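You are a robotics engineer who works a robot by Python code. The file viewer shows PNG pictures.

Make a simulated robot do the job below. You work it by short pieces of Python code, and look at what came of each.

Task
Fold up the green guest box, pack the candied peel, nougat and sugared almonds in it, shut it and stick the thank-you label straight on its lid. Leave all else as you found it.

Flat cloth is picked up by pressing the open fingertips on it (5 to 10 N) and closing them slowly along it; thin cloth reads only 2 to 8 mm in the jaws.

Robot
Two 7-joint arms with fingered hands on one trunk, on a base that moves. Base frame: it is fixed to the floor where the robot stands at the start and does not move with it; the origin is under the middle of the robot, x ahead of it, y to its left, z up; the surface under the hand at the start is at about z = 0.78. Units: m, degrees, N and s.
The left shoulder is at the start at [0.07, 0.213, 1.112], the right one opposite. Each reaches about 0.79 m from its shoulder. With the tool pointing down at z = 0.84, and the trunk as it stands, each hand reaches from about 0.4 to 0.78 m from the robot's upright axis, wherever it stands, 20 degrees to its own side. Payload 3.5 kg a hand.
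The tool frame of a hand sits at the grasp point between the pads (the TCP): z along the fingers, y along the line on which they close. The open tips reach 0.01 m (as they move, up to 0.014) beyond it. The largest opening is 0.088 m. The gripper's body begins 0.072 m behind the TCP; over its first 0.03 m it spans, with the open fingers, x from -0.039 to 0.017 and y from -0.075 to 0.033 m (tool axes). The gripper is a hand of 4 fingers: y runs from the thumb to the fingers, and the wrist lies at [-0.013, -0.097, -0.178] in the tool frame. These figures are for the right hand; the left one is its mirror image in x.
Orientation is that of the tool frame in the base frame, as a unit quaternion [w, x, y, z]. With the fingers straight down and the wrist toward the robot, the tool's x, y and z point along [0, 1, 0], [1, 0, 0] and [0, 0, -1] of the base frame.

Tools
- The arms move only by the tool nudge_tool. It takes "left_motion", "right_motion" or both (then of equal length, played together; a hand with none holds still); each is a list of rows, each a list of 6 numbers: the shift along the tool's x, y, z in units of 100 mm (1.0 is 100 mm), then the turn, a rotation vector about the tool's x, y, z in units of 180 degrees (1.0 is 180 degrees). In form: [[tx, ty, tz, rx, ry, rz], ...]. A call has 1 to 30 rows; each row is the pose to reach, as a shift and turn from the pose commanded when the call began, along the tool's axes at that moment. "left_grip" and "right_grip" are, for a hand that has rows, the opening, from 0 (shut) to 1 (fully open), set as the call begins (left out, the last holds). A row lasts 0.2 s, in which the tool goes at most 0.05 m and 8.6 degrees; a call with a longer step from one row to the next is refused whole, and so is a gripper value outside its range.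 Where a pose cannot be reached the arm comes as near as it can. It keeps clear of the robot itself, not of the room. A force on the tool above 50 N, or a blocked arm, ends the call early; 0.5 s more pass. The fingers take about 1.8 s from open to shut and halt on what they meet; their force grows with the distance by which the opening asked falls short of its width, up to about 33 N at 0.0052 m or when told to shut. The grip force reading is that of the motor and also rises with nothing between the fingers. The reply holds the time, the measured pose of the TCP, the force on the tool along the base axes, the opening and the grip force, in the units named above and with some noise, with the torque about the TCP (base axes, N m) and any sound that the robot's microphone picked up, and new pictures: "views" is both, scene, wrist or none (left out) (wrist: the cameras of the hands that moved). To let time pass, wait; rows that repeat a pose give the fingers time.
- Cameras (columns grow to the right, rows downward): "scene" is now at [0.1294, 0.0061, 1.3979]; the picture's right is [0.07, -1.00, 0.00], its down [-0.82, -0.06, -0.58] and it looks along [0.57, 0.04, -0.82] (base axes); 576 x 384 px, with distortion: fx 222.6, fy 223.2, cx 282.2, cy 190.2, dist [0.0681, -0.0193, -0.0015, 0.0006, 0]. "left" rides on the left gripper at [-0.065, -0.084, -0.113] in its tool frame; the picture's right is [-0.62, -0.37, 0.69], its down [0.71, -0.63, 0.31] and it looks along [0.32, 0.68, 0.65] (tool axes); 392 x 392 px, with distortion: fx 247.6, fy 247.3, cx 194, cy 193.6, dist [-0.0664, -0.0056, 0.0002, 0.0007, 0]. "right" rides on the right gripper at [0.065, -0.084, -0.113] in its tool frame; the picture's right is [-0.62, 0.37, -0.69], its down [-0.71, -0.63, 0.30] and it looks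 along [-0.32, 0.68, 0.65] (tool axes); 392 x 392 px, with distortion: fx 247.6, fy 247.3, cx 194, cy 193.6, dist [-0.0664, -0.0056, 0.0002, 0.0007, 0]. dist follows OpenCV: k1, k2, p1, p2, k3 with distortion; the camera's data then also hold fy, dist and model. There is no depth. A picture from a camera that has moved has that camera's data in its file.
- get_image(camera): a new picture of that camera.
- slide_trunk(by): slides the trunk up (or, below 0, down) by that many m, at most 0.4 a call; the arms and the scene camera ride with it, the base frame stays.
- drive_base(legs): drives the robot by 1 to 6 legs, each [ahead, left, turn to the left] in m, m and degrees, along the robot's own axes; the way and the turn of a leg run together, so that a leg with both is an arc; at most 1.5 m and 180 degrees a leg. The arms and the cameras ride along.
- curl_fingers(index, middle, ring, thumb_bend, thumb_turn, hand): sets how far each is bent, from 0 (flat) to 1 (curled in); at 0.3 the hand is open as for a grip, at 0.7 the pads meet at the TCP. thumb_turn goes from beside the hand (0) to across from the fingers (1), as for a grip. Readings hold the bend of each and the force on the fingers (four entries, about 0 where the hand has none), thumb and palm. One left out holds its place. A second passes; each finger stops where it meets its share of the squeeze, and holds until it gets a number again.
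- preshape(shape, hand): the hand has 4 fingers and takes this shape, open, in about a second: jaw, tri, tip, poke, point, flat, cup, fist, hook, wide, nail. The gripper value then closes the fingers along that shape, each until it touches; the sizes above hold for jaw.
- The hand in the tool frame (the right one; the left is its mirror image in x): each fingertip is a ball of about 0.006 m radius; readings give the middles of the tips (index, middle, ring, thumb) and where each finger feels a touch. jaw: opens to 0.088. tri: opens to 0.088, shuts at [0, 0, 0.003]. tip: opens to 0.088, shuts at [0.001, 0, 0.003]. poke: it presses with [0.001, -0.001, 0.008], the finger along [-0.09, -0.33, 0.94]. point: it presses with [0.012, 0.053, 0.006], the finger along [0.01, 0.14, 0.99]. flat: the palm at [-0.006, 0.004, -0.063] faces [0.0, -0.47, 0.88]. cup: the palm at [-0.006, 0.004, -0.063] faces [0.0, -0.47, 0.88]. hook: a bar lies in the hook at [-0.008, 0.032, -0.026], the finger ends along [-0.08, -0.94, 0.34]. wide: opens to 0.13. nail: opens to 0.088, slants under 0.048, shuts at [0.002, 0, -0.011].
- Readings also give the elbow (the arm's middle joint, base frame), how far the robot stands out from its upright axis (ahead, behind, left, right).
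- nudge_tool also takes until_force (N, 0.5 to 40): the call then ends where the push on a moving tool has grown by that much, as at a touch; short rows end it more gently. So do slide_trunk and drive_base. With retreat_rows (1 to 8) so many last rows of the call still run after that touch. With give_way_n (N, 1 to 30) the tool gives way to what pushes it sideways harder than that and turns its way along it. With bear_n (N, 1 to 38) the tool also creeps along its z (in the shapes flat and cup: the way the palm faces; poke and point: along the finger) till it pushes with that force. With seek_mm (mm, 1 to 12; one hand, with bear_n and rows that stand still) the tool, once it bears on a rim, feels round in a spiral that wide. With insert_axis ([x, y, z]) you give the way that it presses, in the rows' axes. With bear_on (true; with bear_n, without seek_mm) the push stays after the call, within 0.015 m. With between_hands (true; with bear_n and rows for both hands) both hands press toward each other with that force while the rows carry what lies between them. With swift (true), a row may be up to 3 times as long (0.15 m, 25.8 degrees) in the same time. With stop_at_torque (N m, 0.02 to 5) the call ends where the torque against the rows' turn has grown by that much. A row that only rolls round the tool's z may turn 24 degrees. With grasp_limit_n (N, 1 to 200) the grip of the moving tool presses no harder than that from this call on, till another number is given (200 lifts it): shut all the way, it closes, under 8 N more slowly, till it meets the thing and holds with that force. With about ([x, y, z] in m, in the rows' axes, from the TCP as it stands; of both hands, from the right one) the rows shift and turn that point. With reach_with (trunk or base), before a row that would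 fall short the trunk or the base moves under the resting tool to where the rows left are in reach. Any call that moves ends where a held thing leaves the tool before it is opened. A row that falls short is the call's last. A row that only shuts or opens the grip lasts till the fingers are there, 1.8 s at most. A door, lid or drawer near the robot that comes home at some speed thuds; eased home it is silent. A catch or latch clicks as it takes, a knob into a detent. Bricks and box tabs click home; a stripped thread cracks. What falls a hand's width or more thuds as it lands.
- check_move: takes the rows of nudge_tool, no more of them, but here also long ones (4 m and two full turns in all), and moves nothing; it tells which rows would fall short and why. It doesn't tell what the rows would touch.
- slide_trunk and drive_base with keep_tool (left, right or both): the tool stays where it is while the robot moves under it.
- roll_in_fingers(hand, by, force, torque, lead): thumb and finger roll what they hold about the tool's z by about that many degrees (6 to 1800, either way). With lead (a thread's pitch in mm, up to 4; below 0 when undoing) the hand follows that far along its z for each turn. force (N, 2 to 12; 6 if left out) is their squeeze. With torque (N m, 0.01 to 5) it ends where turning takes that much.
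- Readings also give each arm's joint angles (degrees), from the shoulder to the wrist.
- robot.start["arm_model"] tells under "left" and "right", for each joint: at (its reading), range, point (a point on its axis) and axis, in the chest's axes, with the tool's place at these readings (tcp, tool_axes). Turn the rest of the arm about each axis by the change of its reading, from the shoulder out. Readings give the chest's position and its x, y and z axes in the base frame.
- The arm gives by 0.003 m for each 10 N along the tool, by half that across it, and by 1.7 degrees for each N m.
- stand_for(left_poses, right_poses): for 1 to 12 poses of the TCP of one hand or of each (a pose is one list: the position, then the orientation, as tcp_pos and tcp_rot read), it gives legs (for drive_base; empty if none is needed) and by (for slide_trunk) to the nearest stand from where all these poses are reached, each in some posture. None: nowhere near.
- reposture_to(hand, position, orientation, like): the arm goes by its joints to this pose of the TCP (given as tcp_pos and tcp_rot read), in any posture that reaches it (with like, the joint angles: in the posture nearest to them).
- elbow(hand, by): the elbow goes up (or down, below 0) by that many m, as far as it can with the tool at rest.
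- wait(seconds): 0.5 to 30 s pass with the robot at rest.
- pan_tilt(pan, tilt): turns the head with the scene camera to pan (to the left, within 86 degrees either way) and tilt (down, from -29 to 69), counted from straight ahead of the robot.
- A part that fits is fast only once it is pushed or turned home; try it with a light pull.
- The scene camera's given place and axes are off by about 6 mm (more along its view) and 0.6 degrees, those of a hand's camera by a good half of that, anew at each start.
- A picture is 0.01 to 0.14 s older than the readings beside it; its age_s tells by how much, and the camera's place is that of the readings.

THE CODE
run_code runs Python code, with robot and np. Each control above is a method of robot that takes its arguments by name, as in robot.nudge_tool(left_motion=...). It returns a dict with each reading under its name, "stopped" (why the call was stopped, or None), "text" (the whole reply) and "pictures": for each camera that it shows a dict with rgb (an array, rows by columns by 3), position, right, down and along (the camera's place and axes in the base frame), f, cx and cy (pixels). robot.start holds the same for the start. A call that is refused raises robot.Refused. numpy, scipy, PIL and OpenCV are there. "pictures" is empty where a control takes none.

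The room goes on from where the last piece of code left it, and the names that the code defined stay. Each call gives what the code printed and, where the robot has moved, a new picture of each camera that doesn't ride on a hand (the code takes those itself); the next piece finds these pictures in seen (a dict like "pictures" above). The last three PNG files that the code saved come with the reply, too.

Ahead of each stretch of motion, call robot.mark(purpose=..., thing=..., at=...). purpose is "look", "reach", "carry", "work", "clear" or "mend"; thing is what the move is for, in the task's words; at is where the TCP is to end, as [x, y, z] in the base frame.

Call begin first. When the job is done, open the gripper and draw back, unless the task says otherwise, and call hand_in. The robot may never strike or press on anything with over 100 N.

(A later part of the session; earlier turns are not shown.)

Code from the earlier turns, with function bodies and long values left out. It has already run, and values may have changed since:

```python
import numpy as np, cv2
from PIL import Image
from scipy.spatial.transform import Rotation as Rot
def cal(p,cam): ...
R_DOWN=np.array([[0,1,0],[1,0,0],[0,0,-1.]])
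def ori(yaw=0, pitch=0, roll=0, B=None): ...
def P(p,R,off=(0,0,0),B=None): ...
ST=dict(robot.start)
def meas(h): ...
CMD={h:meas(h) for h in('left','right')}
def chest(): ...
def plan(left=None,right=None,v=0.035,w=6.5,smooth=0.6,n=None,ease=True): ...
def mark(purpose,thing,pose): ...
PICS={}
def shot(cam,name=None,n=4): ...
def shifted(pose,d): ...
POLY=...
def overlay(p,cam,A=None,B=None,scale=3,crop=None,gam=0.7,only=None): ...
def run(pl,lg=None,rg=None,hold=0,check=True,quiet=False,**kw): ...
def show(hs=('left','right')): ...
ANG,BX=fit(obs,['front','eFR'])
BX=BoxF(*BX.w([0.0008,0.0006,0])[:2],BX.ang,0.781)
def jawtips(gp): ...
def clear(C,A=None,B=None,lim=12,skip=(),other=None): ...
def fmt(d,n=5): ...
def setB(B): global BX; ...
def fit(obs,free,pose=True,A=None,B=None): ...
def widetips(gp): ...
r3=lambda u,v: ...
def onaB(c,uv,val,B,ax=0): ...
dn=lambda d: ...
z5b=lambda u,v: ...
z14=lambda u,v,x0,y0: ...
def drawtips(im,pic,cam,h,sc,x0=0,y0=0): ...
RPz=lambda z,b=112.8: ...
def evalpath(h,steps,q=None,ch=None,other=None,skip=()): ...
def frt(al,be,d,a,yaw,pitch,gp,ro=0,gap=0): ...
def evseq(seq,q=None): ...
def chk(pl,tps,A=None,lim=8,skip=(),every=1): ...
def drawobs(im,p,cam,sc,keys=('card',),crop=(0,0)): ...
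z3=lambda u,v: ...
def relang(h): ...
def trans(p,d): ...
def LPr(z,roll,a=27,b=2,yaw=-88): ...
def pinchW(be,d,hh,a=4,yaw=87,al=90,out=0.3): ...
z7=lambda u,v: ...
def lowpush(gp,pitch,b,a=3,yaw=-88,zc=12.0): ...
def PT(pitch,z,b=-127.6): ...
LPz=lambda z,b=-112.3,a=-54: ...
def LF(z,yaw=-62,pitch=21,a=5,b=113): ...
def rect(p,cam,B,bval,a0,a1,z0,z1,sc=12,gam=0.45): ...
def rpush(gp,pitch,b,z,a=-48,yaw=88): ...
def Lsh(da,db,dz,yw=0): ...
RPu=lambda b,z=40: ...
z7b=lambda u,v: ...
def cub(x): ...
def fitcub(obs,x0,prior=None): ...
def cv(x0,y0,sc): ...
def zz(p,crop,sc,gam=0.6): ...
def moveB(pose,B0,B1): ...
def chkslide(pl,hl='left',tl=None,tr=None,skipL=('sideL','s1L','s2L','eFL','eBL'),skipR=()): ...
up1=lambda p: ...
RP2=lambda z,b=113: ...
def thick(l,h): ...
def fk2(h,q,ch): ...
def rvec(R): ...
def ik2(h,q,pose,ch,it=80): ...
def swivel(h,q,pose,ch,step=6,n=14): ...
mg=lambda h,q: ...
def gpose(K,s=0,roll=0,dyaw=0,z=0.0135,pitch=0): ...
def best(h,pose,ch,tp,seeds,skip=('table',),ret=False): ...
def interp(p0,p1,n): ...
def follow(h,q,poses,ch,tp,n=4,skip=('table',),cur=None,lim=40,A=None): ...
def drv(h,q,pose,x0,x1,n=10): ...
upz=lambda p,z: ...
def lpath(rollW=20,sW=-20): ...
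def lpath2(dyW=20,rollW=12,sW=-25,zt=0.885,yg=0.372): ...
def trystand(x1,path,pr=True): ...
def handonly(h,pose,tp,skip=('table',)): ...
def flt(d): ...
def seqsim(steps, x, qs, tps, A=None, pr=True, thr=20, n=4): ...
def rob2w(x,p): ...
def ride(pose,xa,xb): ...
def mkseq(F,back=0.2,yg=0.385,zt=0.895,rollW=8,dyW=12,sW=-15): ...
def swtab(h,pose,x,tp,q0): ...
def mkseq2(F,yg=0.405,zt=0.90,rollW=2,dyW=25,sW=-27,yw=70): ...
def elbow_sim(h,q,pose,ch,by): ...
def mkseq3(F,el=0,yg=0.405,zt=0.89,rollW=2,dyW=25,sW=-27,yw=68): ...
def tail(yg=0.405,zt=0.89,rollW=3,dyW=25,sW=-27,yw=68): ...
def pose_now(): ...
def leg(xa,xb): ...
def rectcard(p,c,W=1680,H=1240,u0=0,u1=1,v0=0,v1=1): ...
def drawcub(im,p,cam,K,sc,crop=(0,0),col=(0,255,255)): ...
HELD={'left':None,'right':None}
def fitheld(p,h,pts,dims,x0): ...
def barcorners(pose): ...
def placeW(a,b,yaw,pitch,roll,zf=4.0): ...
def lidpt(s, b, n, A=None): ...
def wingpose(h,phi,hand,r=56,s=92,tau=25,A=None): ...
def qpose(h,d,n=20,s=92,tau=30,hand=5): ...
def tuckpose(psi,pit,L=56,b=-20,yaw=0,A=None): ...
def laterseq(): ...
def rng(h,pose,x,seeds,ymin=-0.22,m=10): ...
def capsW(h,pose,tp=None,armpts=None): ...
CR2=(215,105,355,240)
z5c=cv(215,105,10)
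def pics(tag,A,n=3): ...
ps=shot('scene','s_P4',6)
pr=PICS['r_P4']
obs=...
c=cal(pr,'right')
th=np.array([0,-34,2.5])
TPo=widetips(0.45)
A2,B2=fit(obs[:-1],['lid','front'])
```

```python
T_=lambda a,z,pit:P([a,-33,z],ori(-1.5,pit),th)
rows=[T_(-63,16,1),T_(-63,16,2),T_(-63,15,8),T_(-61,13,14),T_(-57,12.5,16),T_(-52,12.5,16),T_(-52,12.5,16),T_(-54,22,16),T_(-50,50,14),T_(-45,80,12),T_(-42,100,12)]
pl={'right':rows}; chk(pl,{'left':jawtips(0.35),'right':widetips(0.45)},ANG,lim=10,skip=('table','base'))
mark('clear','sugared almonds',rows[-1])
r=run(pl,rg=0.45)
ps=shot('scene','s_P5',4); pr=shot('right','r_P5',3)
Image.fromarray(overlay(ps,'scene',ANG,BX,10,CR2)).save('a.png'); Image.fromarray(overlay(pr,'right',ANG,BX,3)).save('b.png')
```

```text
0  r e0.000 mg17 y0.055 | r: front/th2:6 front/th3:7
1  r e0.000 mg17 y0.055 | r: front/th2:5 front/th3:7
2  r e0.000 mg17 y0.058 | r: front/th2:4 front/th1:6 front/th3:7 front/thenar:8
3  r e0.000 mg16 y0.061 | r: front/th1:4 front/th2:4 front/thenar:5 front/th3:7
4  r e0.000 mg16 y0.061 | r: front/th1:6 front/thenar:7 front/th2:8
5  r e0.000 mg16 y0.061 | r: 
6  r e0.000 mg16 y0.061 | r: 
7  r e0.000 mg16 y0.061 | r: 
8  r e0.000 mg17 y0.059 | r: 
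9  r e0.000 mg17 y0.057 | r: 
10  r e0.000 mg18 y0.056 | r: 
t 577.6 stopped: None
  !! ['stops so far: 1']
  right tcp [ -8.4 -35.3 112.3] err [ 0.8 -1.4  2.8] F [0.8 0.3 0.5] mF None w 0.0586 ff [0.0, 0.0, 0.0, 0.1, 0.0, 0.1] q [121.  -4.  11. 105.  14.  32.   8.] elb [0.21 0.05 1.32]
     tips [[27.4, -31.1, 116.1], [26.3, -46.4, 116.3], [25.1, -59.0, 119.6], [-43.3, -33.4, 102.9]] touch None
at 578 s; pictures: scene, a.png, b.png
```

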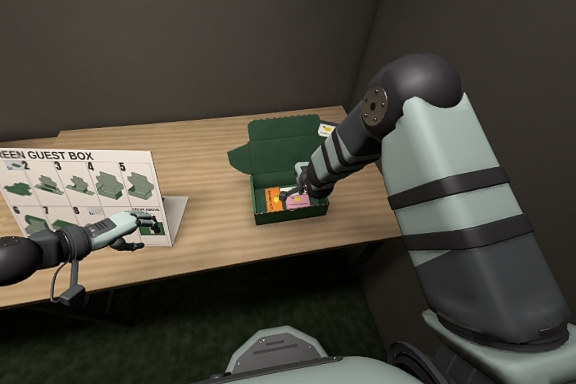

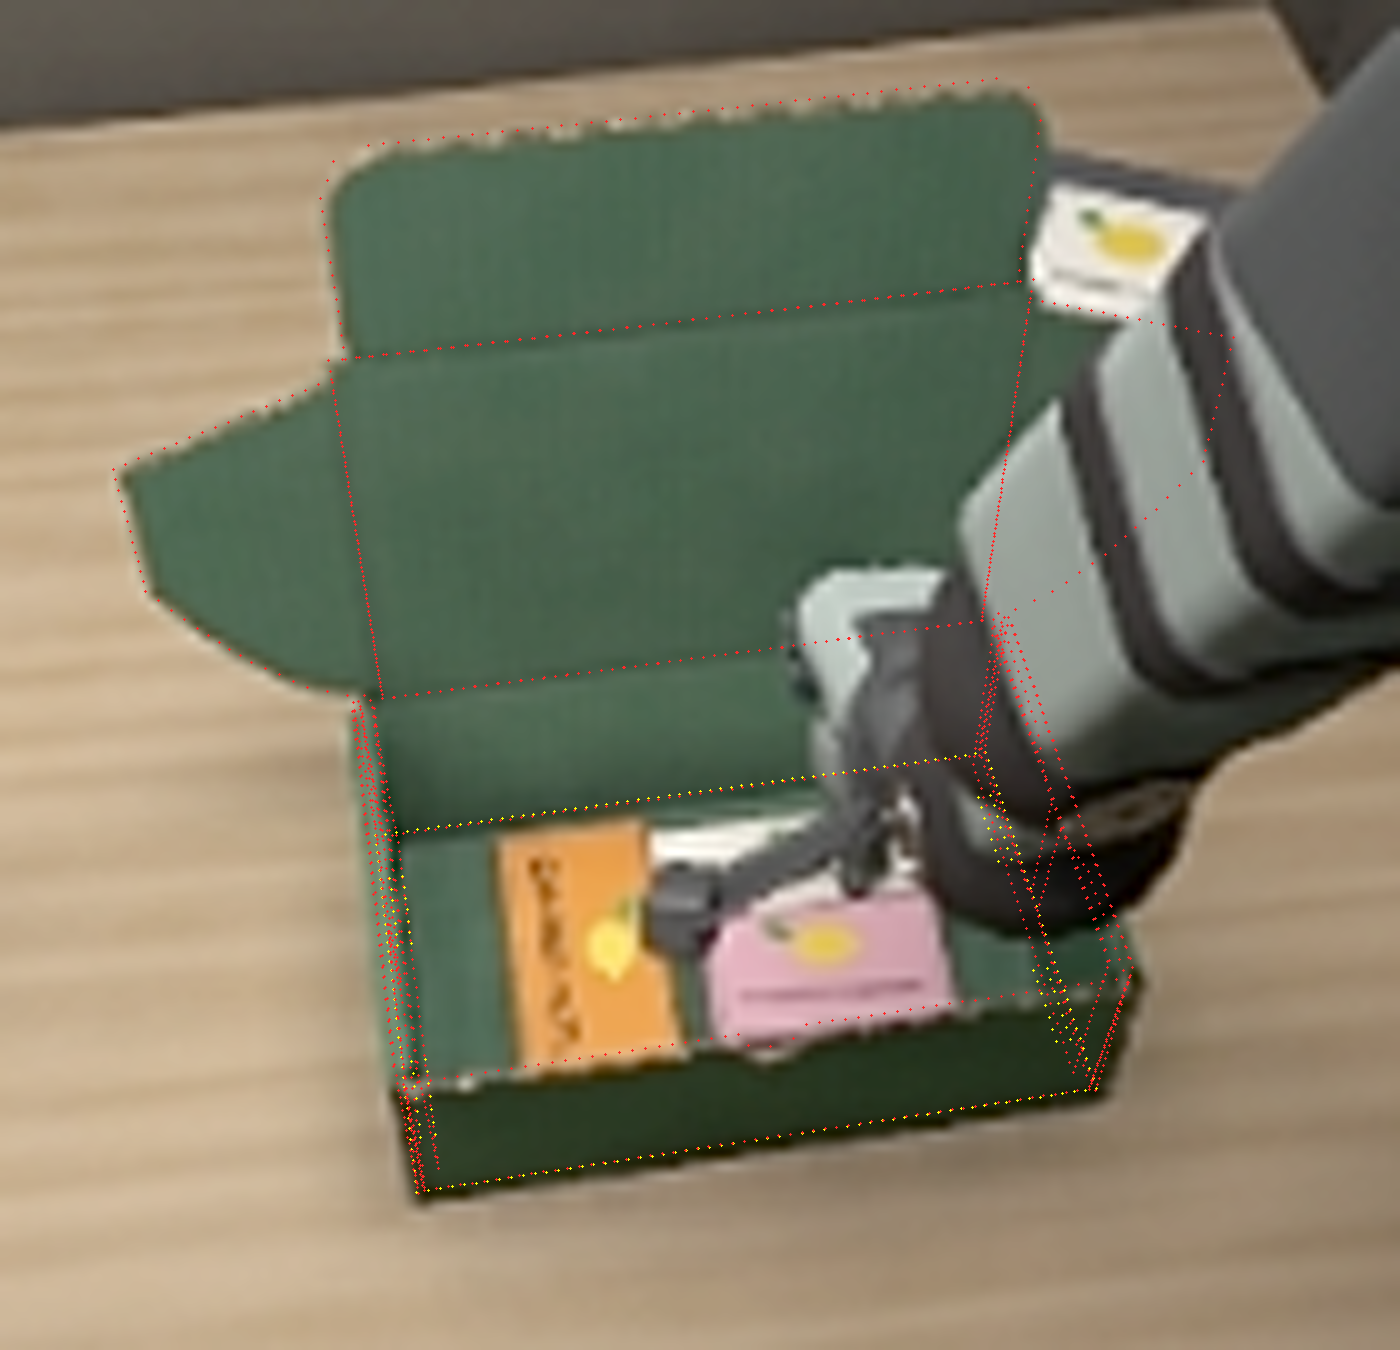

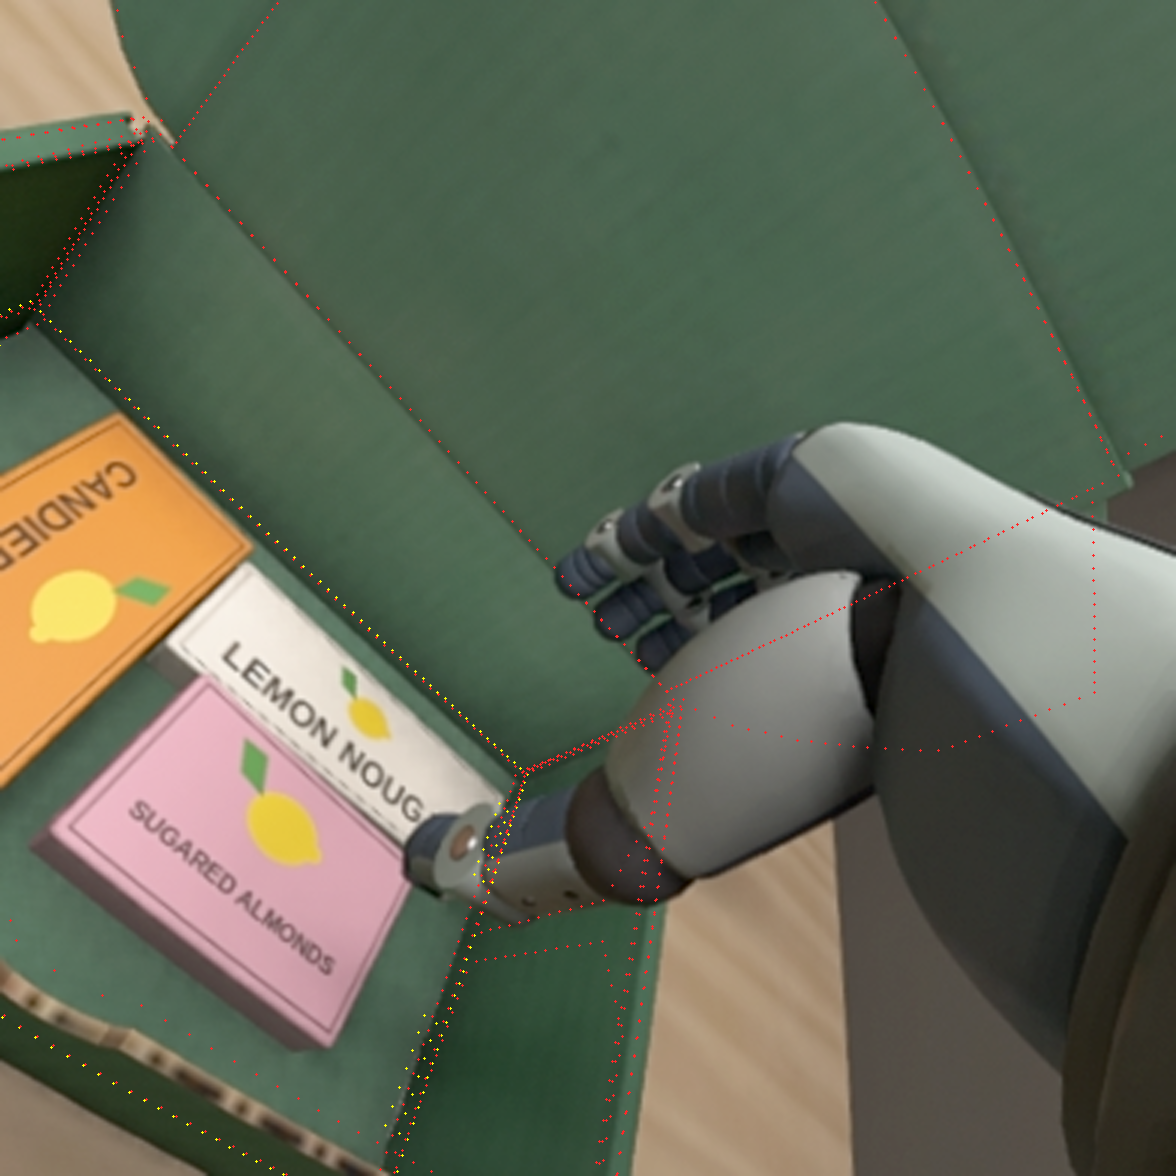

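```python
obs=[(ps,'scene','base',(-78.5,-121.5,0),z5c(1103,1101)),(ps,'scene','base',(-78.5,121.5,0),z5c(414,1205)),(ps,'scene','wingL',(274,179),z5c(118,473)),(ps,'scene','lid',(305,109),z5c(335,361)),(ps,'scene','lid',(305,-109),z5c(1036,288)),(ps,'scene','front',(-155,-117.5),z5c(1133,984)),(ps,'scene','front',(-155,117.5),z5c(405,1090))]
A2,B2=fit(obs,['lid','front']); setB(B2); ANG.update(A2); print(BX.o,BX.ang)
c=cal(pr,'right'); print('pink',[onaB(c,r3(*uv),21,BX,2).round(1) for uv in[(207,675),(50,829),(332,1047)]],'white',[onaB(c,r3(*uv),17.3,BX,2).round(1) for uv in[(166,633),(246,562)]],'orange',[onaB(c,r3(*uv),18,BX,2).round(1) for uv in[(120,412),(252,547)]])
# tuck edge and lid corner heights
cs=cal(ps,'scene')
for uv in[(500,140),(700,117),(900,97)]:
    X=onaB(cs,z5c(*uv),lidpt(215,0,0)[0],BX,0); print(X.round(1))
print(onaB(c,r3(1132,484),lidpt(149,0,0)[0],BX,0),lidpt(149,-109,0))
Image.fromarray(overlay(pr,'right',ANG,BX,3)).save('b.png')
```

```text
fit {'lid': -2.2, 'front': 86.8} dpose [-2.6 -0.7 -0.3] res [0.1 0.1 0.1 0.3 0.3 0.1 0.1]
[0.46155097 0.1271345  0.78      ] -0.4919281017555024
pink [array([ 9.2,  5.3, 21. ]), array([-44.4,   9.4,  21. ]), array([-49.3, -75.2,  21. ])] white [array([13.2, 20.3, 17.3]), array([50. , 18.5, 17.3])] orange [array([58. , 74.3, 18. ]), array([55.5, 20.4, 18. ])]
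[ 85.1  53.8 298.8]
[ 85.1  -2.5 299.7]
[ 85.1 -59.7 299.4]
[  82.64308523 -110.60804678  231.24508436] [  82.64308523 -109.          229.39310121]
at 578 s; pictures: b.png
```

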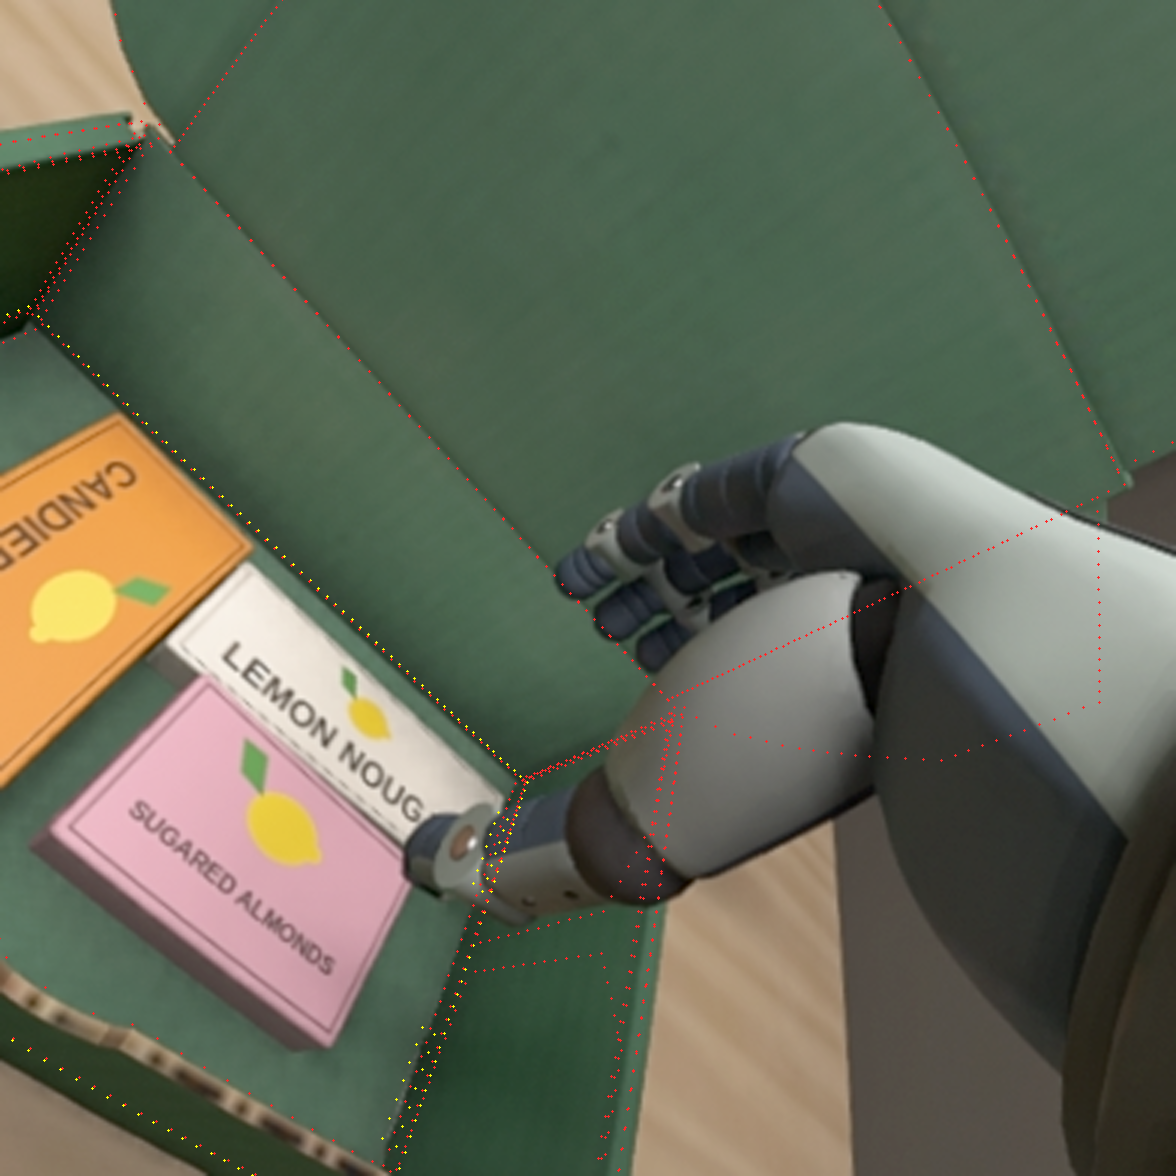

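```python
def ori2(pitch,roll,yaw=0): return BX.R@Rot.from_euler('z',yaw,degrees=True).as_matrix()@Rot.from_euler('y',-pitch,degrees=True).as_matrix()@Rot.from_euler('x',roll,degrees=True).as_matrix()@R_DOWN
def tk(psi,pit,b,roll,L=56,A=None):
    p=np.radians(psi); return P(lidpt(149+L*np.cos(p),b,L*np.sin(p),A),ori2(pit,roll),(0,0,3))
def tkpush(h,psi,pit,b,roll,L,gp=0.4,A=None):
    p=np.radians(psi); t=widetips(gp)[:2].mean(0)*np.array([1 if h=='right' else -1,1,1]); o=7.5
    return P(lidpt(149+L*np.cos(p)+o*np.sin(p),b,L*np.sin(p)-o*np.cos(p),A),ori2(pit,roll),t)
def tuckseq(h,b,roll,pmax=55):
    return [('pre',shifted(tk(0,22,b,roll),[-22,0,28])),('t0',tk(0,22,b,roll)),('t30',tk(30,40,b,roll)),('t55',tk(55,50,b,roll)),('t80',tk(80,pmax,b,roll)),('p90',tkpush(h,90,pmax-3,b,roll,48)),('p135',tkpush(h,135,pmax-10,b,roll,55))]
for h,b,roll in(('right',-40,0),('right',-50,15),('right',-60,28),('left',40,0),('left',50,-15),('left',60,-28)):
    pre=[('up',P([20,b,290],ori2(20,roll)))] if h=='right' else [('up',P([-30,160,300],ori2(20,roll,-15)))]
    q,o=follow(h,np.array(ST[h+'_joint angles']),pre+tuckseq(h,b,roll),chest(),widetips(0.2),cur=CMD[h],n=5,skip=('tuck',))
    print(h,b,roll,' '.join('%s:m%.0f%s'%(z[0],z[2],'E%.3f'%z[3] if z[3]>1e-3 else '') for z in o),'ymin %.2f'%min(z[4] for z in o),o[5][5].round(),o[5][6].round(2))
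```

```text
right -40 0 up:m19 pre:m22 t0:m21 t30:m20 t55:m20 t80:m24 p90:m29 p135:m25 ymin 0.00 [120.   5.  22. 112.  34.  83.  12.] [0.21 0.01 1.31]
right -50 15 up:m21 pre:m26 t0:m29 t30:m33 t55:m26 t80:m2 p90:m1 p135:m2 ymin -0.06 [110.  14.  -1. 104. -82.  62. -75.] [ 0.22 -0.05  1.26]
right -60 28 up:m23 pre:m30 t0:m33 t30:m39 t55:m18 t80:m8 p90:m7 p135:m8 ymin -0.12 [107.  29.   7.  99. -76.  39. -70.] [ 0.2  -0.11  1.24]
left 40 0 up:m10 pre:m13 t0:m11 t30:m11 t55:m7 t80:m0E0.002 p90:m0E0.005 p135:m0 ymin 0.14 [104. -23.  47.  77.  84.  64.  37.] [0.22 0.32 1.23]
left 50 -15 up:m12 pre:m28 t0:m26 t30:m27 t55:m24 t80:m20 p90:m20 p135:m20 ymin 0.24 [108.  -3.  45.  97.  30.  80.  -4.] [0.24 0.41 1.26]
left 60 -28 up:m13 pre:m32 t0:m38 t30:m38 t55:m29 t80:m18 p90:m17 p135:m19 ymin 0.28 [111.  -5.  17.  98. -43.  75. -40.] [0.24 0.42 1.27]
at 578 s; pictures: none, as the robot has not moved
```

```python
POLY['tuck']=[(305,-104),(305,104),(360,104),(371,99),(375,89),(375,-89),(371,-99),(360,-104)]
t0=tk(0,22,-40,0,L=55)
pl=plan(right=[P([10,-40,280],ori2(20,0)),shifted(t0,[-22,0,30]),shifted(t0,[-4,0,12]),t0],v=0.04,smooth=0.4)
chk(pl,{'left':jawtips(0.35),'right':widetips(0.3)},ANG,lim=16)
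print(CMD['right'][0]-meas('right')[0])
```

```text
0  r e0.000 mg18 y0.054 | r: 
1  r e0.000 mg19 y0.051 | r: 
2  r e0.000 mg20 y0.047 | r: 
3  r e0.000 mg21 y0.043 | r: 
4  r e0.000 mg21 y0.040 | r: 
5  r e0.000 mg22 y0.039 | r: tuck/mid3:13 tuck/idx3:14 tuck/ring3:15
6  r e0.000 mg21 y0.040 | r: tuck/idx3:10 tuck/mid3:11 tuck/ring3:12
7  r e0.000 mg21 y0.041 | r: tuck/ring3:15 tuck/idx3:16
[-0.00082382  0.00144669 -0.00278563]
at 578 s; pictures: none, as the robot has not moved
```

```python
mark('reach','green guest box',t0)
r=run(pl,rg=0.3,hold=1)
pics('T0',ANG,3)
```

```text
t 579.7 stopped: None
  !! ['stops so far: 1']
  right tcp [ 84.3 -43.7 288.3] err [ 0.7 -3.7  1.2] F [0.2 0.3 0. ] mF None w 0.039 ff [0.0, 0.0, 0.0, 0.0, 0.1, 0.1] q [138.  -1.  10.  95.   9.  16.   1.] elb [0.16 0.04 1.39]
     tips [[109.0, -39.3, 294.2], [109.5, -53.9, 295.1], [108.9, -66.5, 297.8], [61.6, -43.1, 276.9]] touch None
at 580 s; pictures: scene, a.png, b.png, c.png
```

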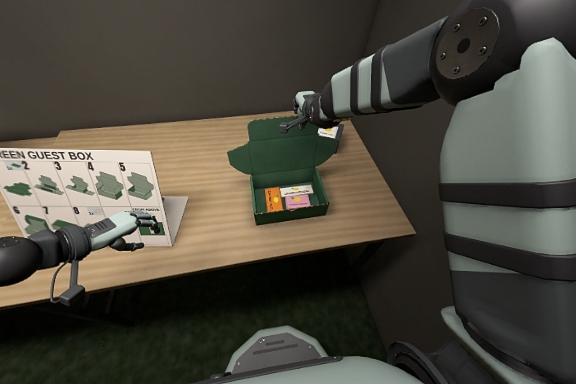

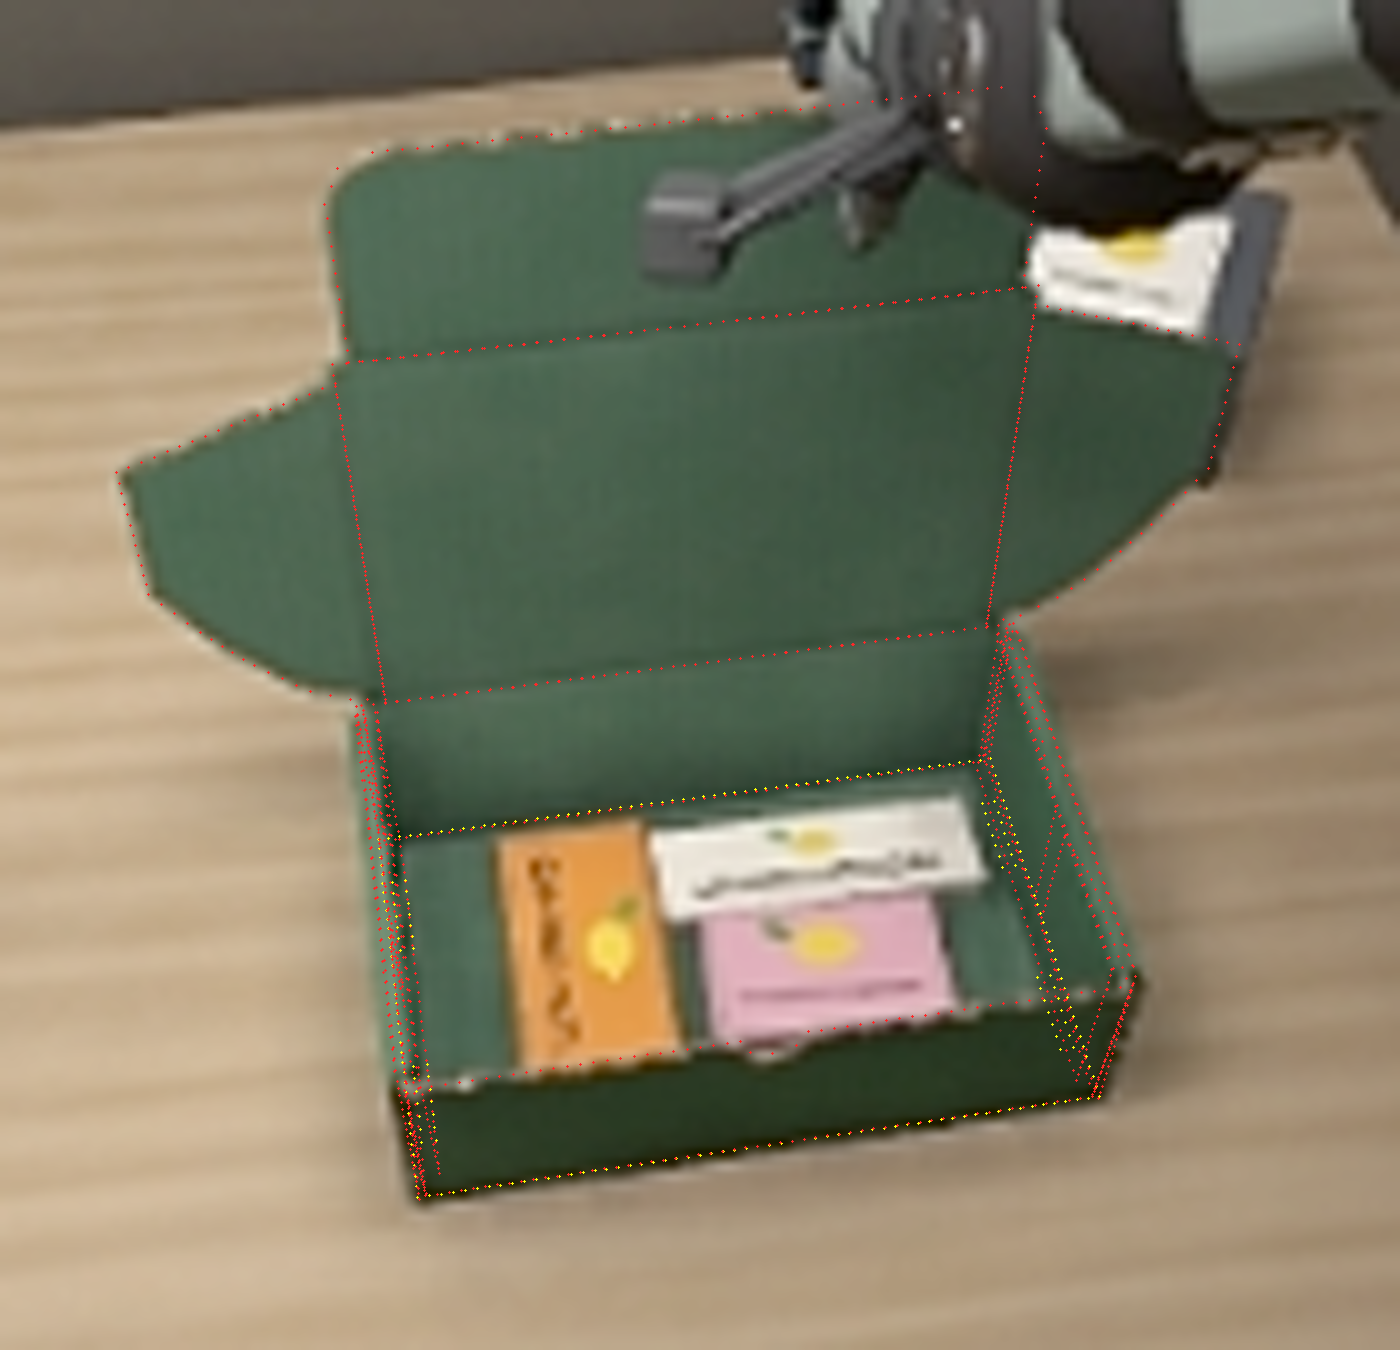

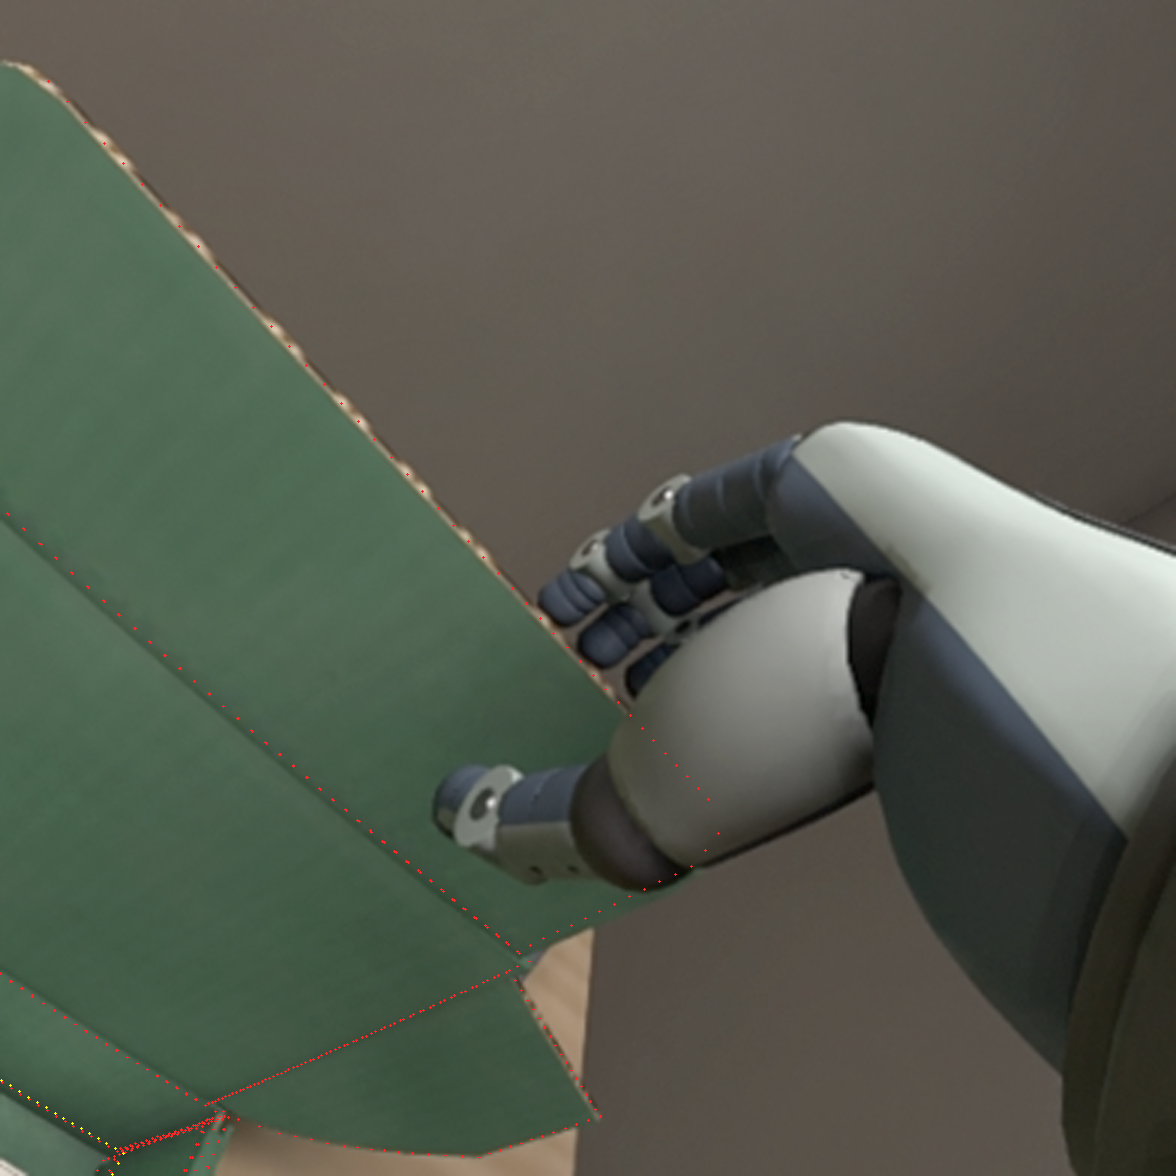

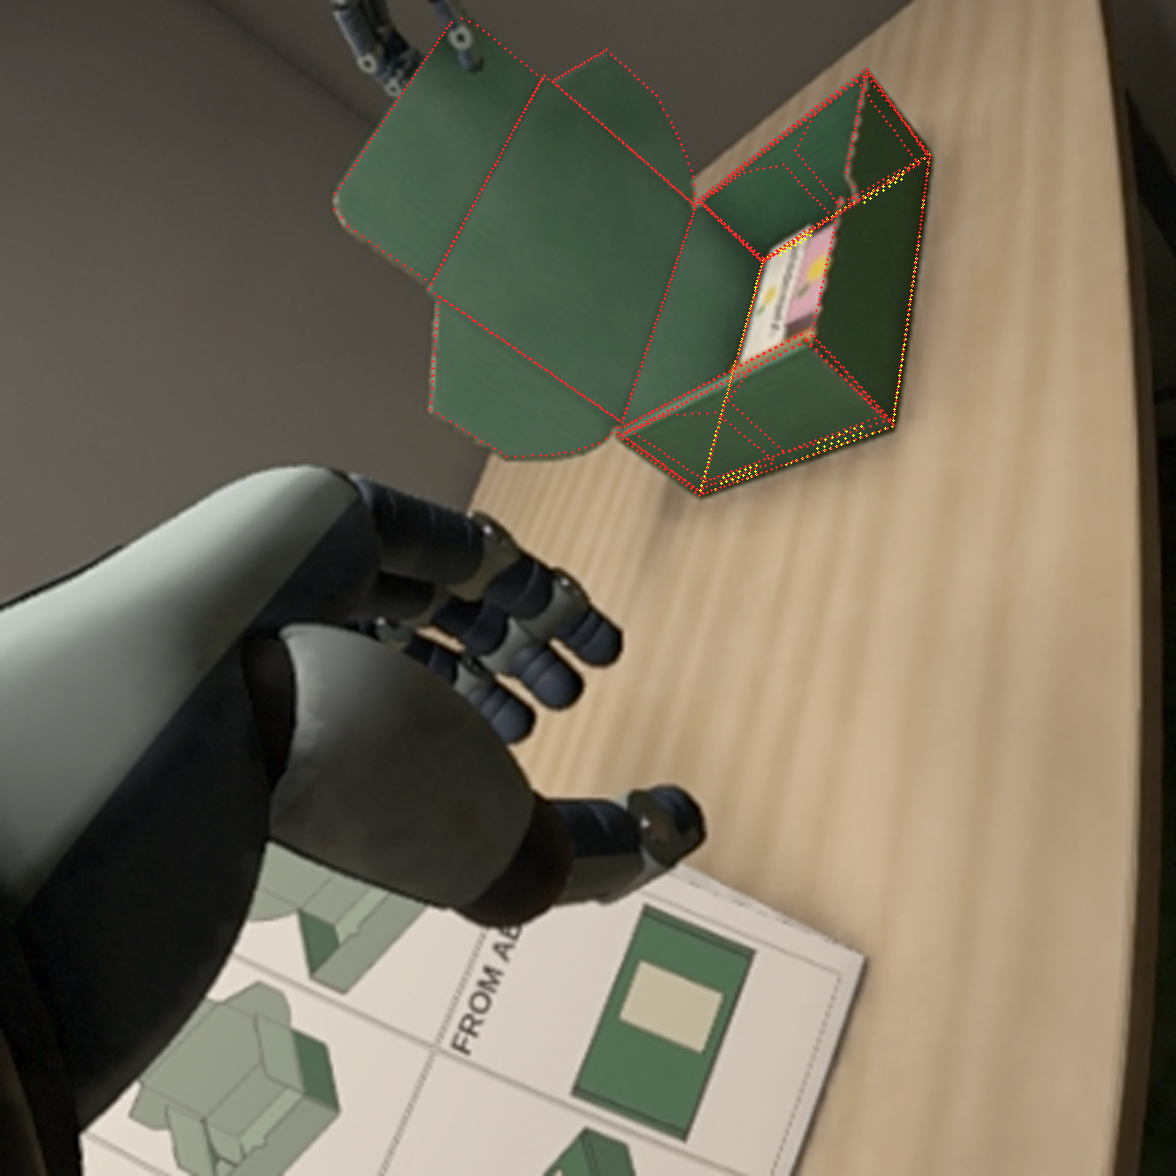

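```python
t0=tk(0,22,-40,0,L=52)
mark('work','green guest box',tk(80,55,-40,0,L=52))
r=run({'right':[t0]*6},rg=0.0,grasp_limit_n=26)
def side(tag,A,crop=(90,0,330,180),sc=6,cam='left',fn='c.png',n=3):
    p=shot(cam,cam[0]+'_'+tag,n); Image.fromarray(overlay(p,cam,A,BX,sc,crop)).save(fn); return p
p=side('T1',ANG)
```

```text
t 581.4 stopped: None
  !! ['stops so far: 1']
  right tcp [ 83.8 -43.  284.4] err [ 0.3 -3.   0.3] F [-0.3 -0.2 -0.5] mF [-0.21  0.14  0.08] w 0.0002 ff [0.8, 0.4, 0.8, 0.0, 2.3, 0.0] q [138.  -1.  10.  94.   9.  16.   1.] elb [0.16 0.03 1.39]
     tips [[87.4, -38.4, 282.2], [87.9, -52.8, 282.9], [88.0, -67.4, 285.9], [74.8, -42.8, 277.1]] touch [[84.3, -36.7, 299.7], [82.5, -52.6, 282.8], [82.7, -67.0, 284.7], [79.3, -43.3, 277.3]]
at 581 s; pictures: scene, c.png
```

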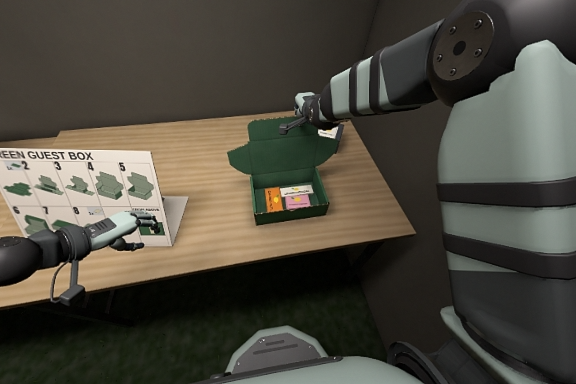

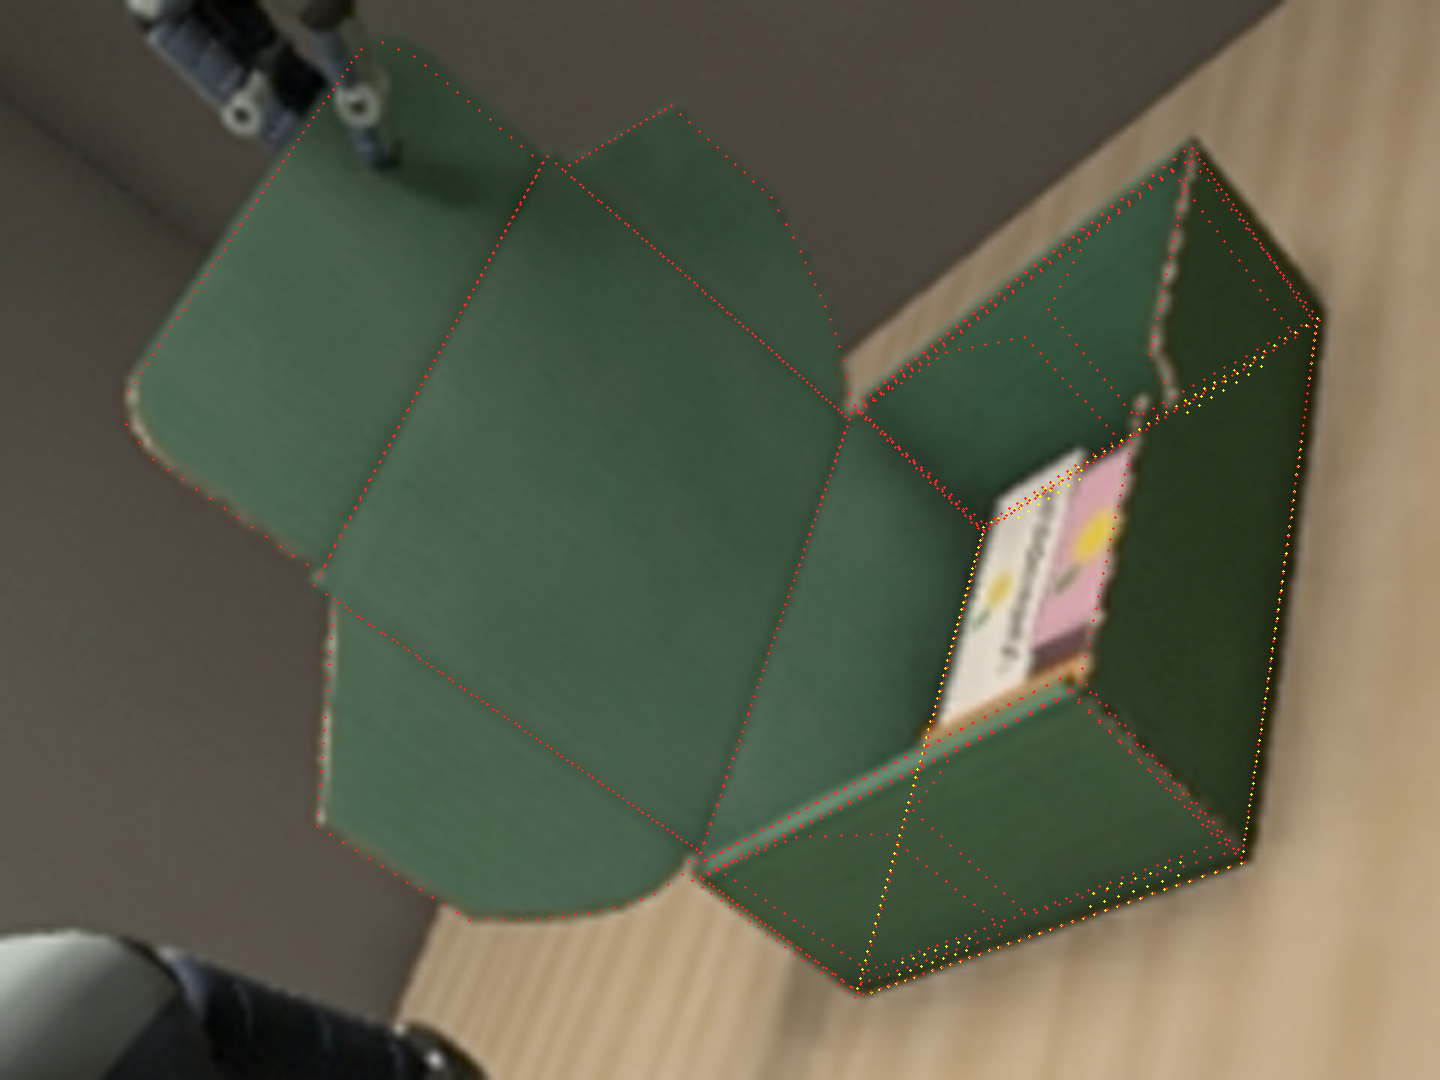

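```python
sch=[(0,22),(0,22),(4,25),(9,29),(15,33),(22,37),(29,41),(36,44),(43,47),(50,49),(50,49)]
r=run({'right':[tk(p_,pit,-40,0,L=52) for p_,pit in sch]},rg=0.0)
A=dict(ANG); A['tuck']=50; p=side('T2',A)
ps=shot('scene','s_T2',3); Image.fromarray(overlay(ps,'scene',A,BX,10,CR2)).save('a.png')
```

```text
t 584.1 stopped: None
  !! ['stops so far: 1']
  right tcp [ 41.8 -43.6 273.4] err [-0.  -3.6  7.1] F [-2.6 -1.8 10.8] mF None w 0.0002 ff [16.8, 7.8, 4.8, 0.0, 24.7, 0.1] q [131.  -1.  14. 113.  24.  68.  12.] elb [0.19 0.04 1.36]
     tips [[44.7, -39.3, 272.3], [44.5, -49.6, 273.8], [43.3, -66.9, 275.1], [37.9, -44.0, 266.6]] touch [[43.2, -38.4, 271.7], [41.2, -48.2, 272.5], [41.1, -66.5, 274.0], [39.8, -43.3, 267.9]]
at 584 s; pictures: scene, c.png, a.png
```

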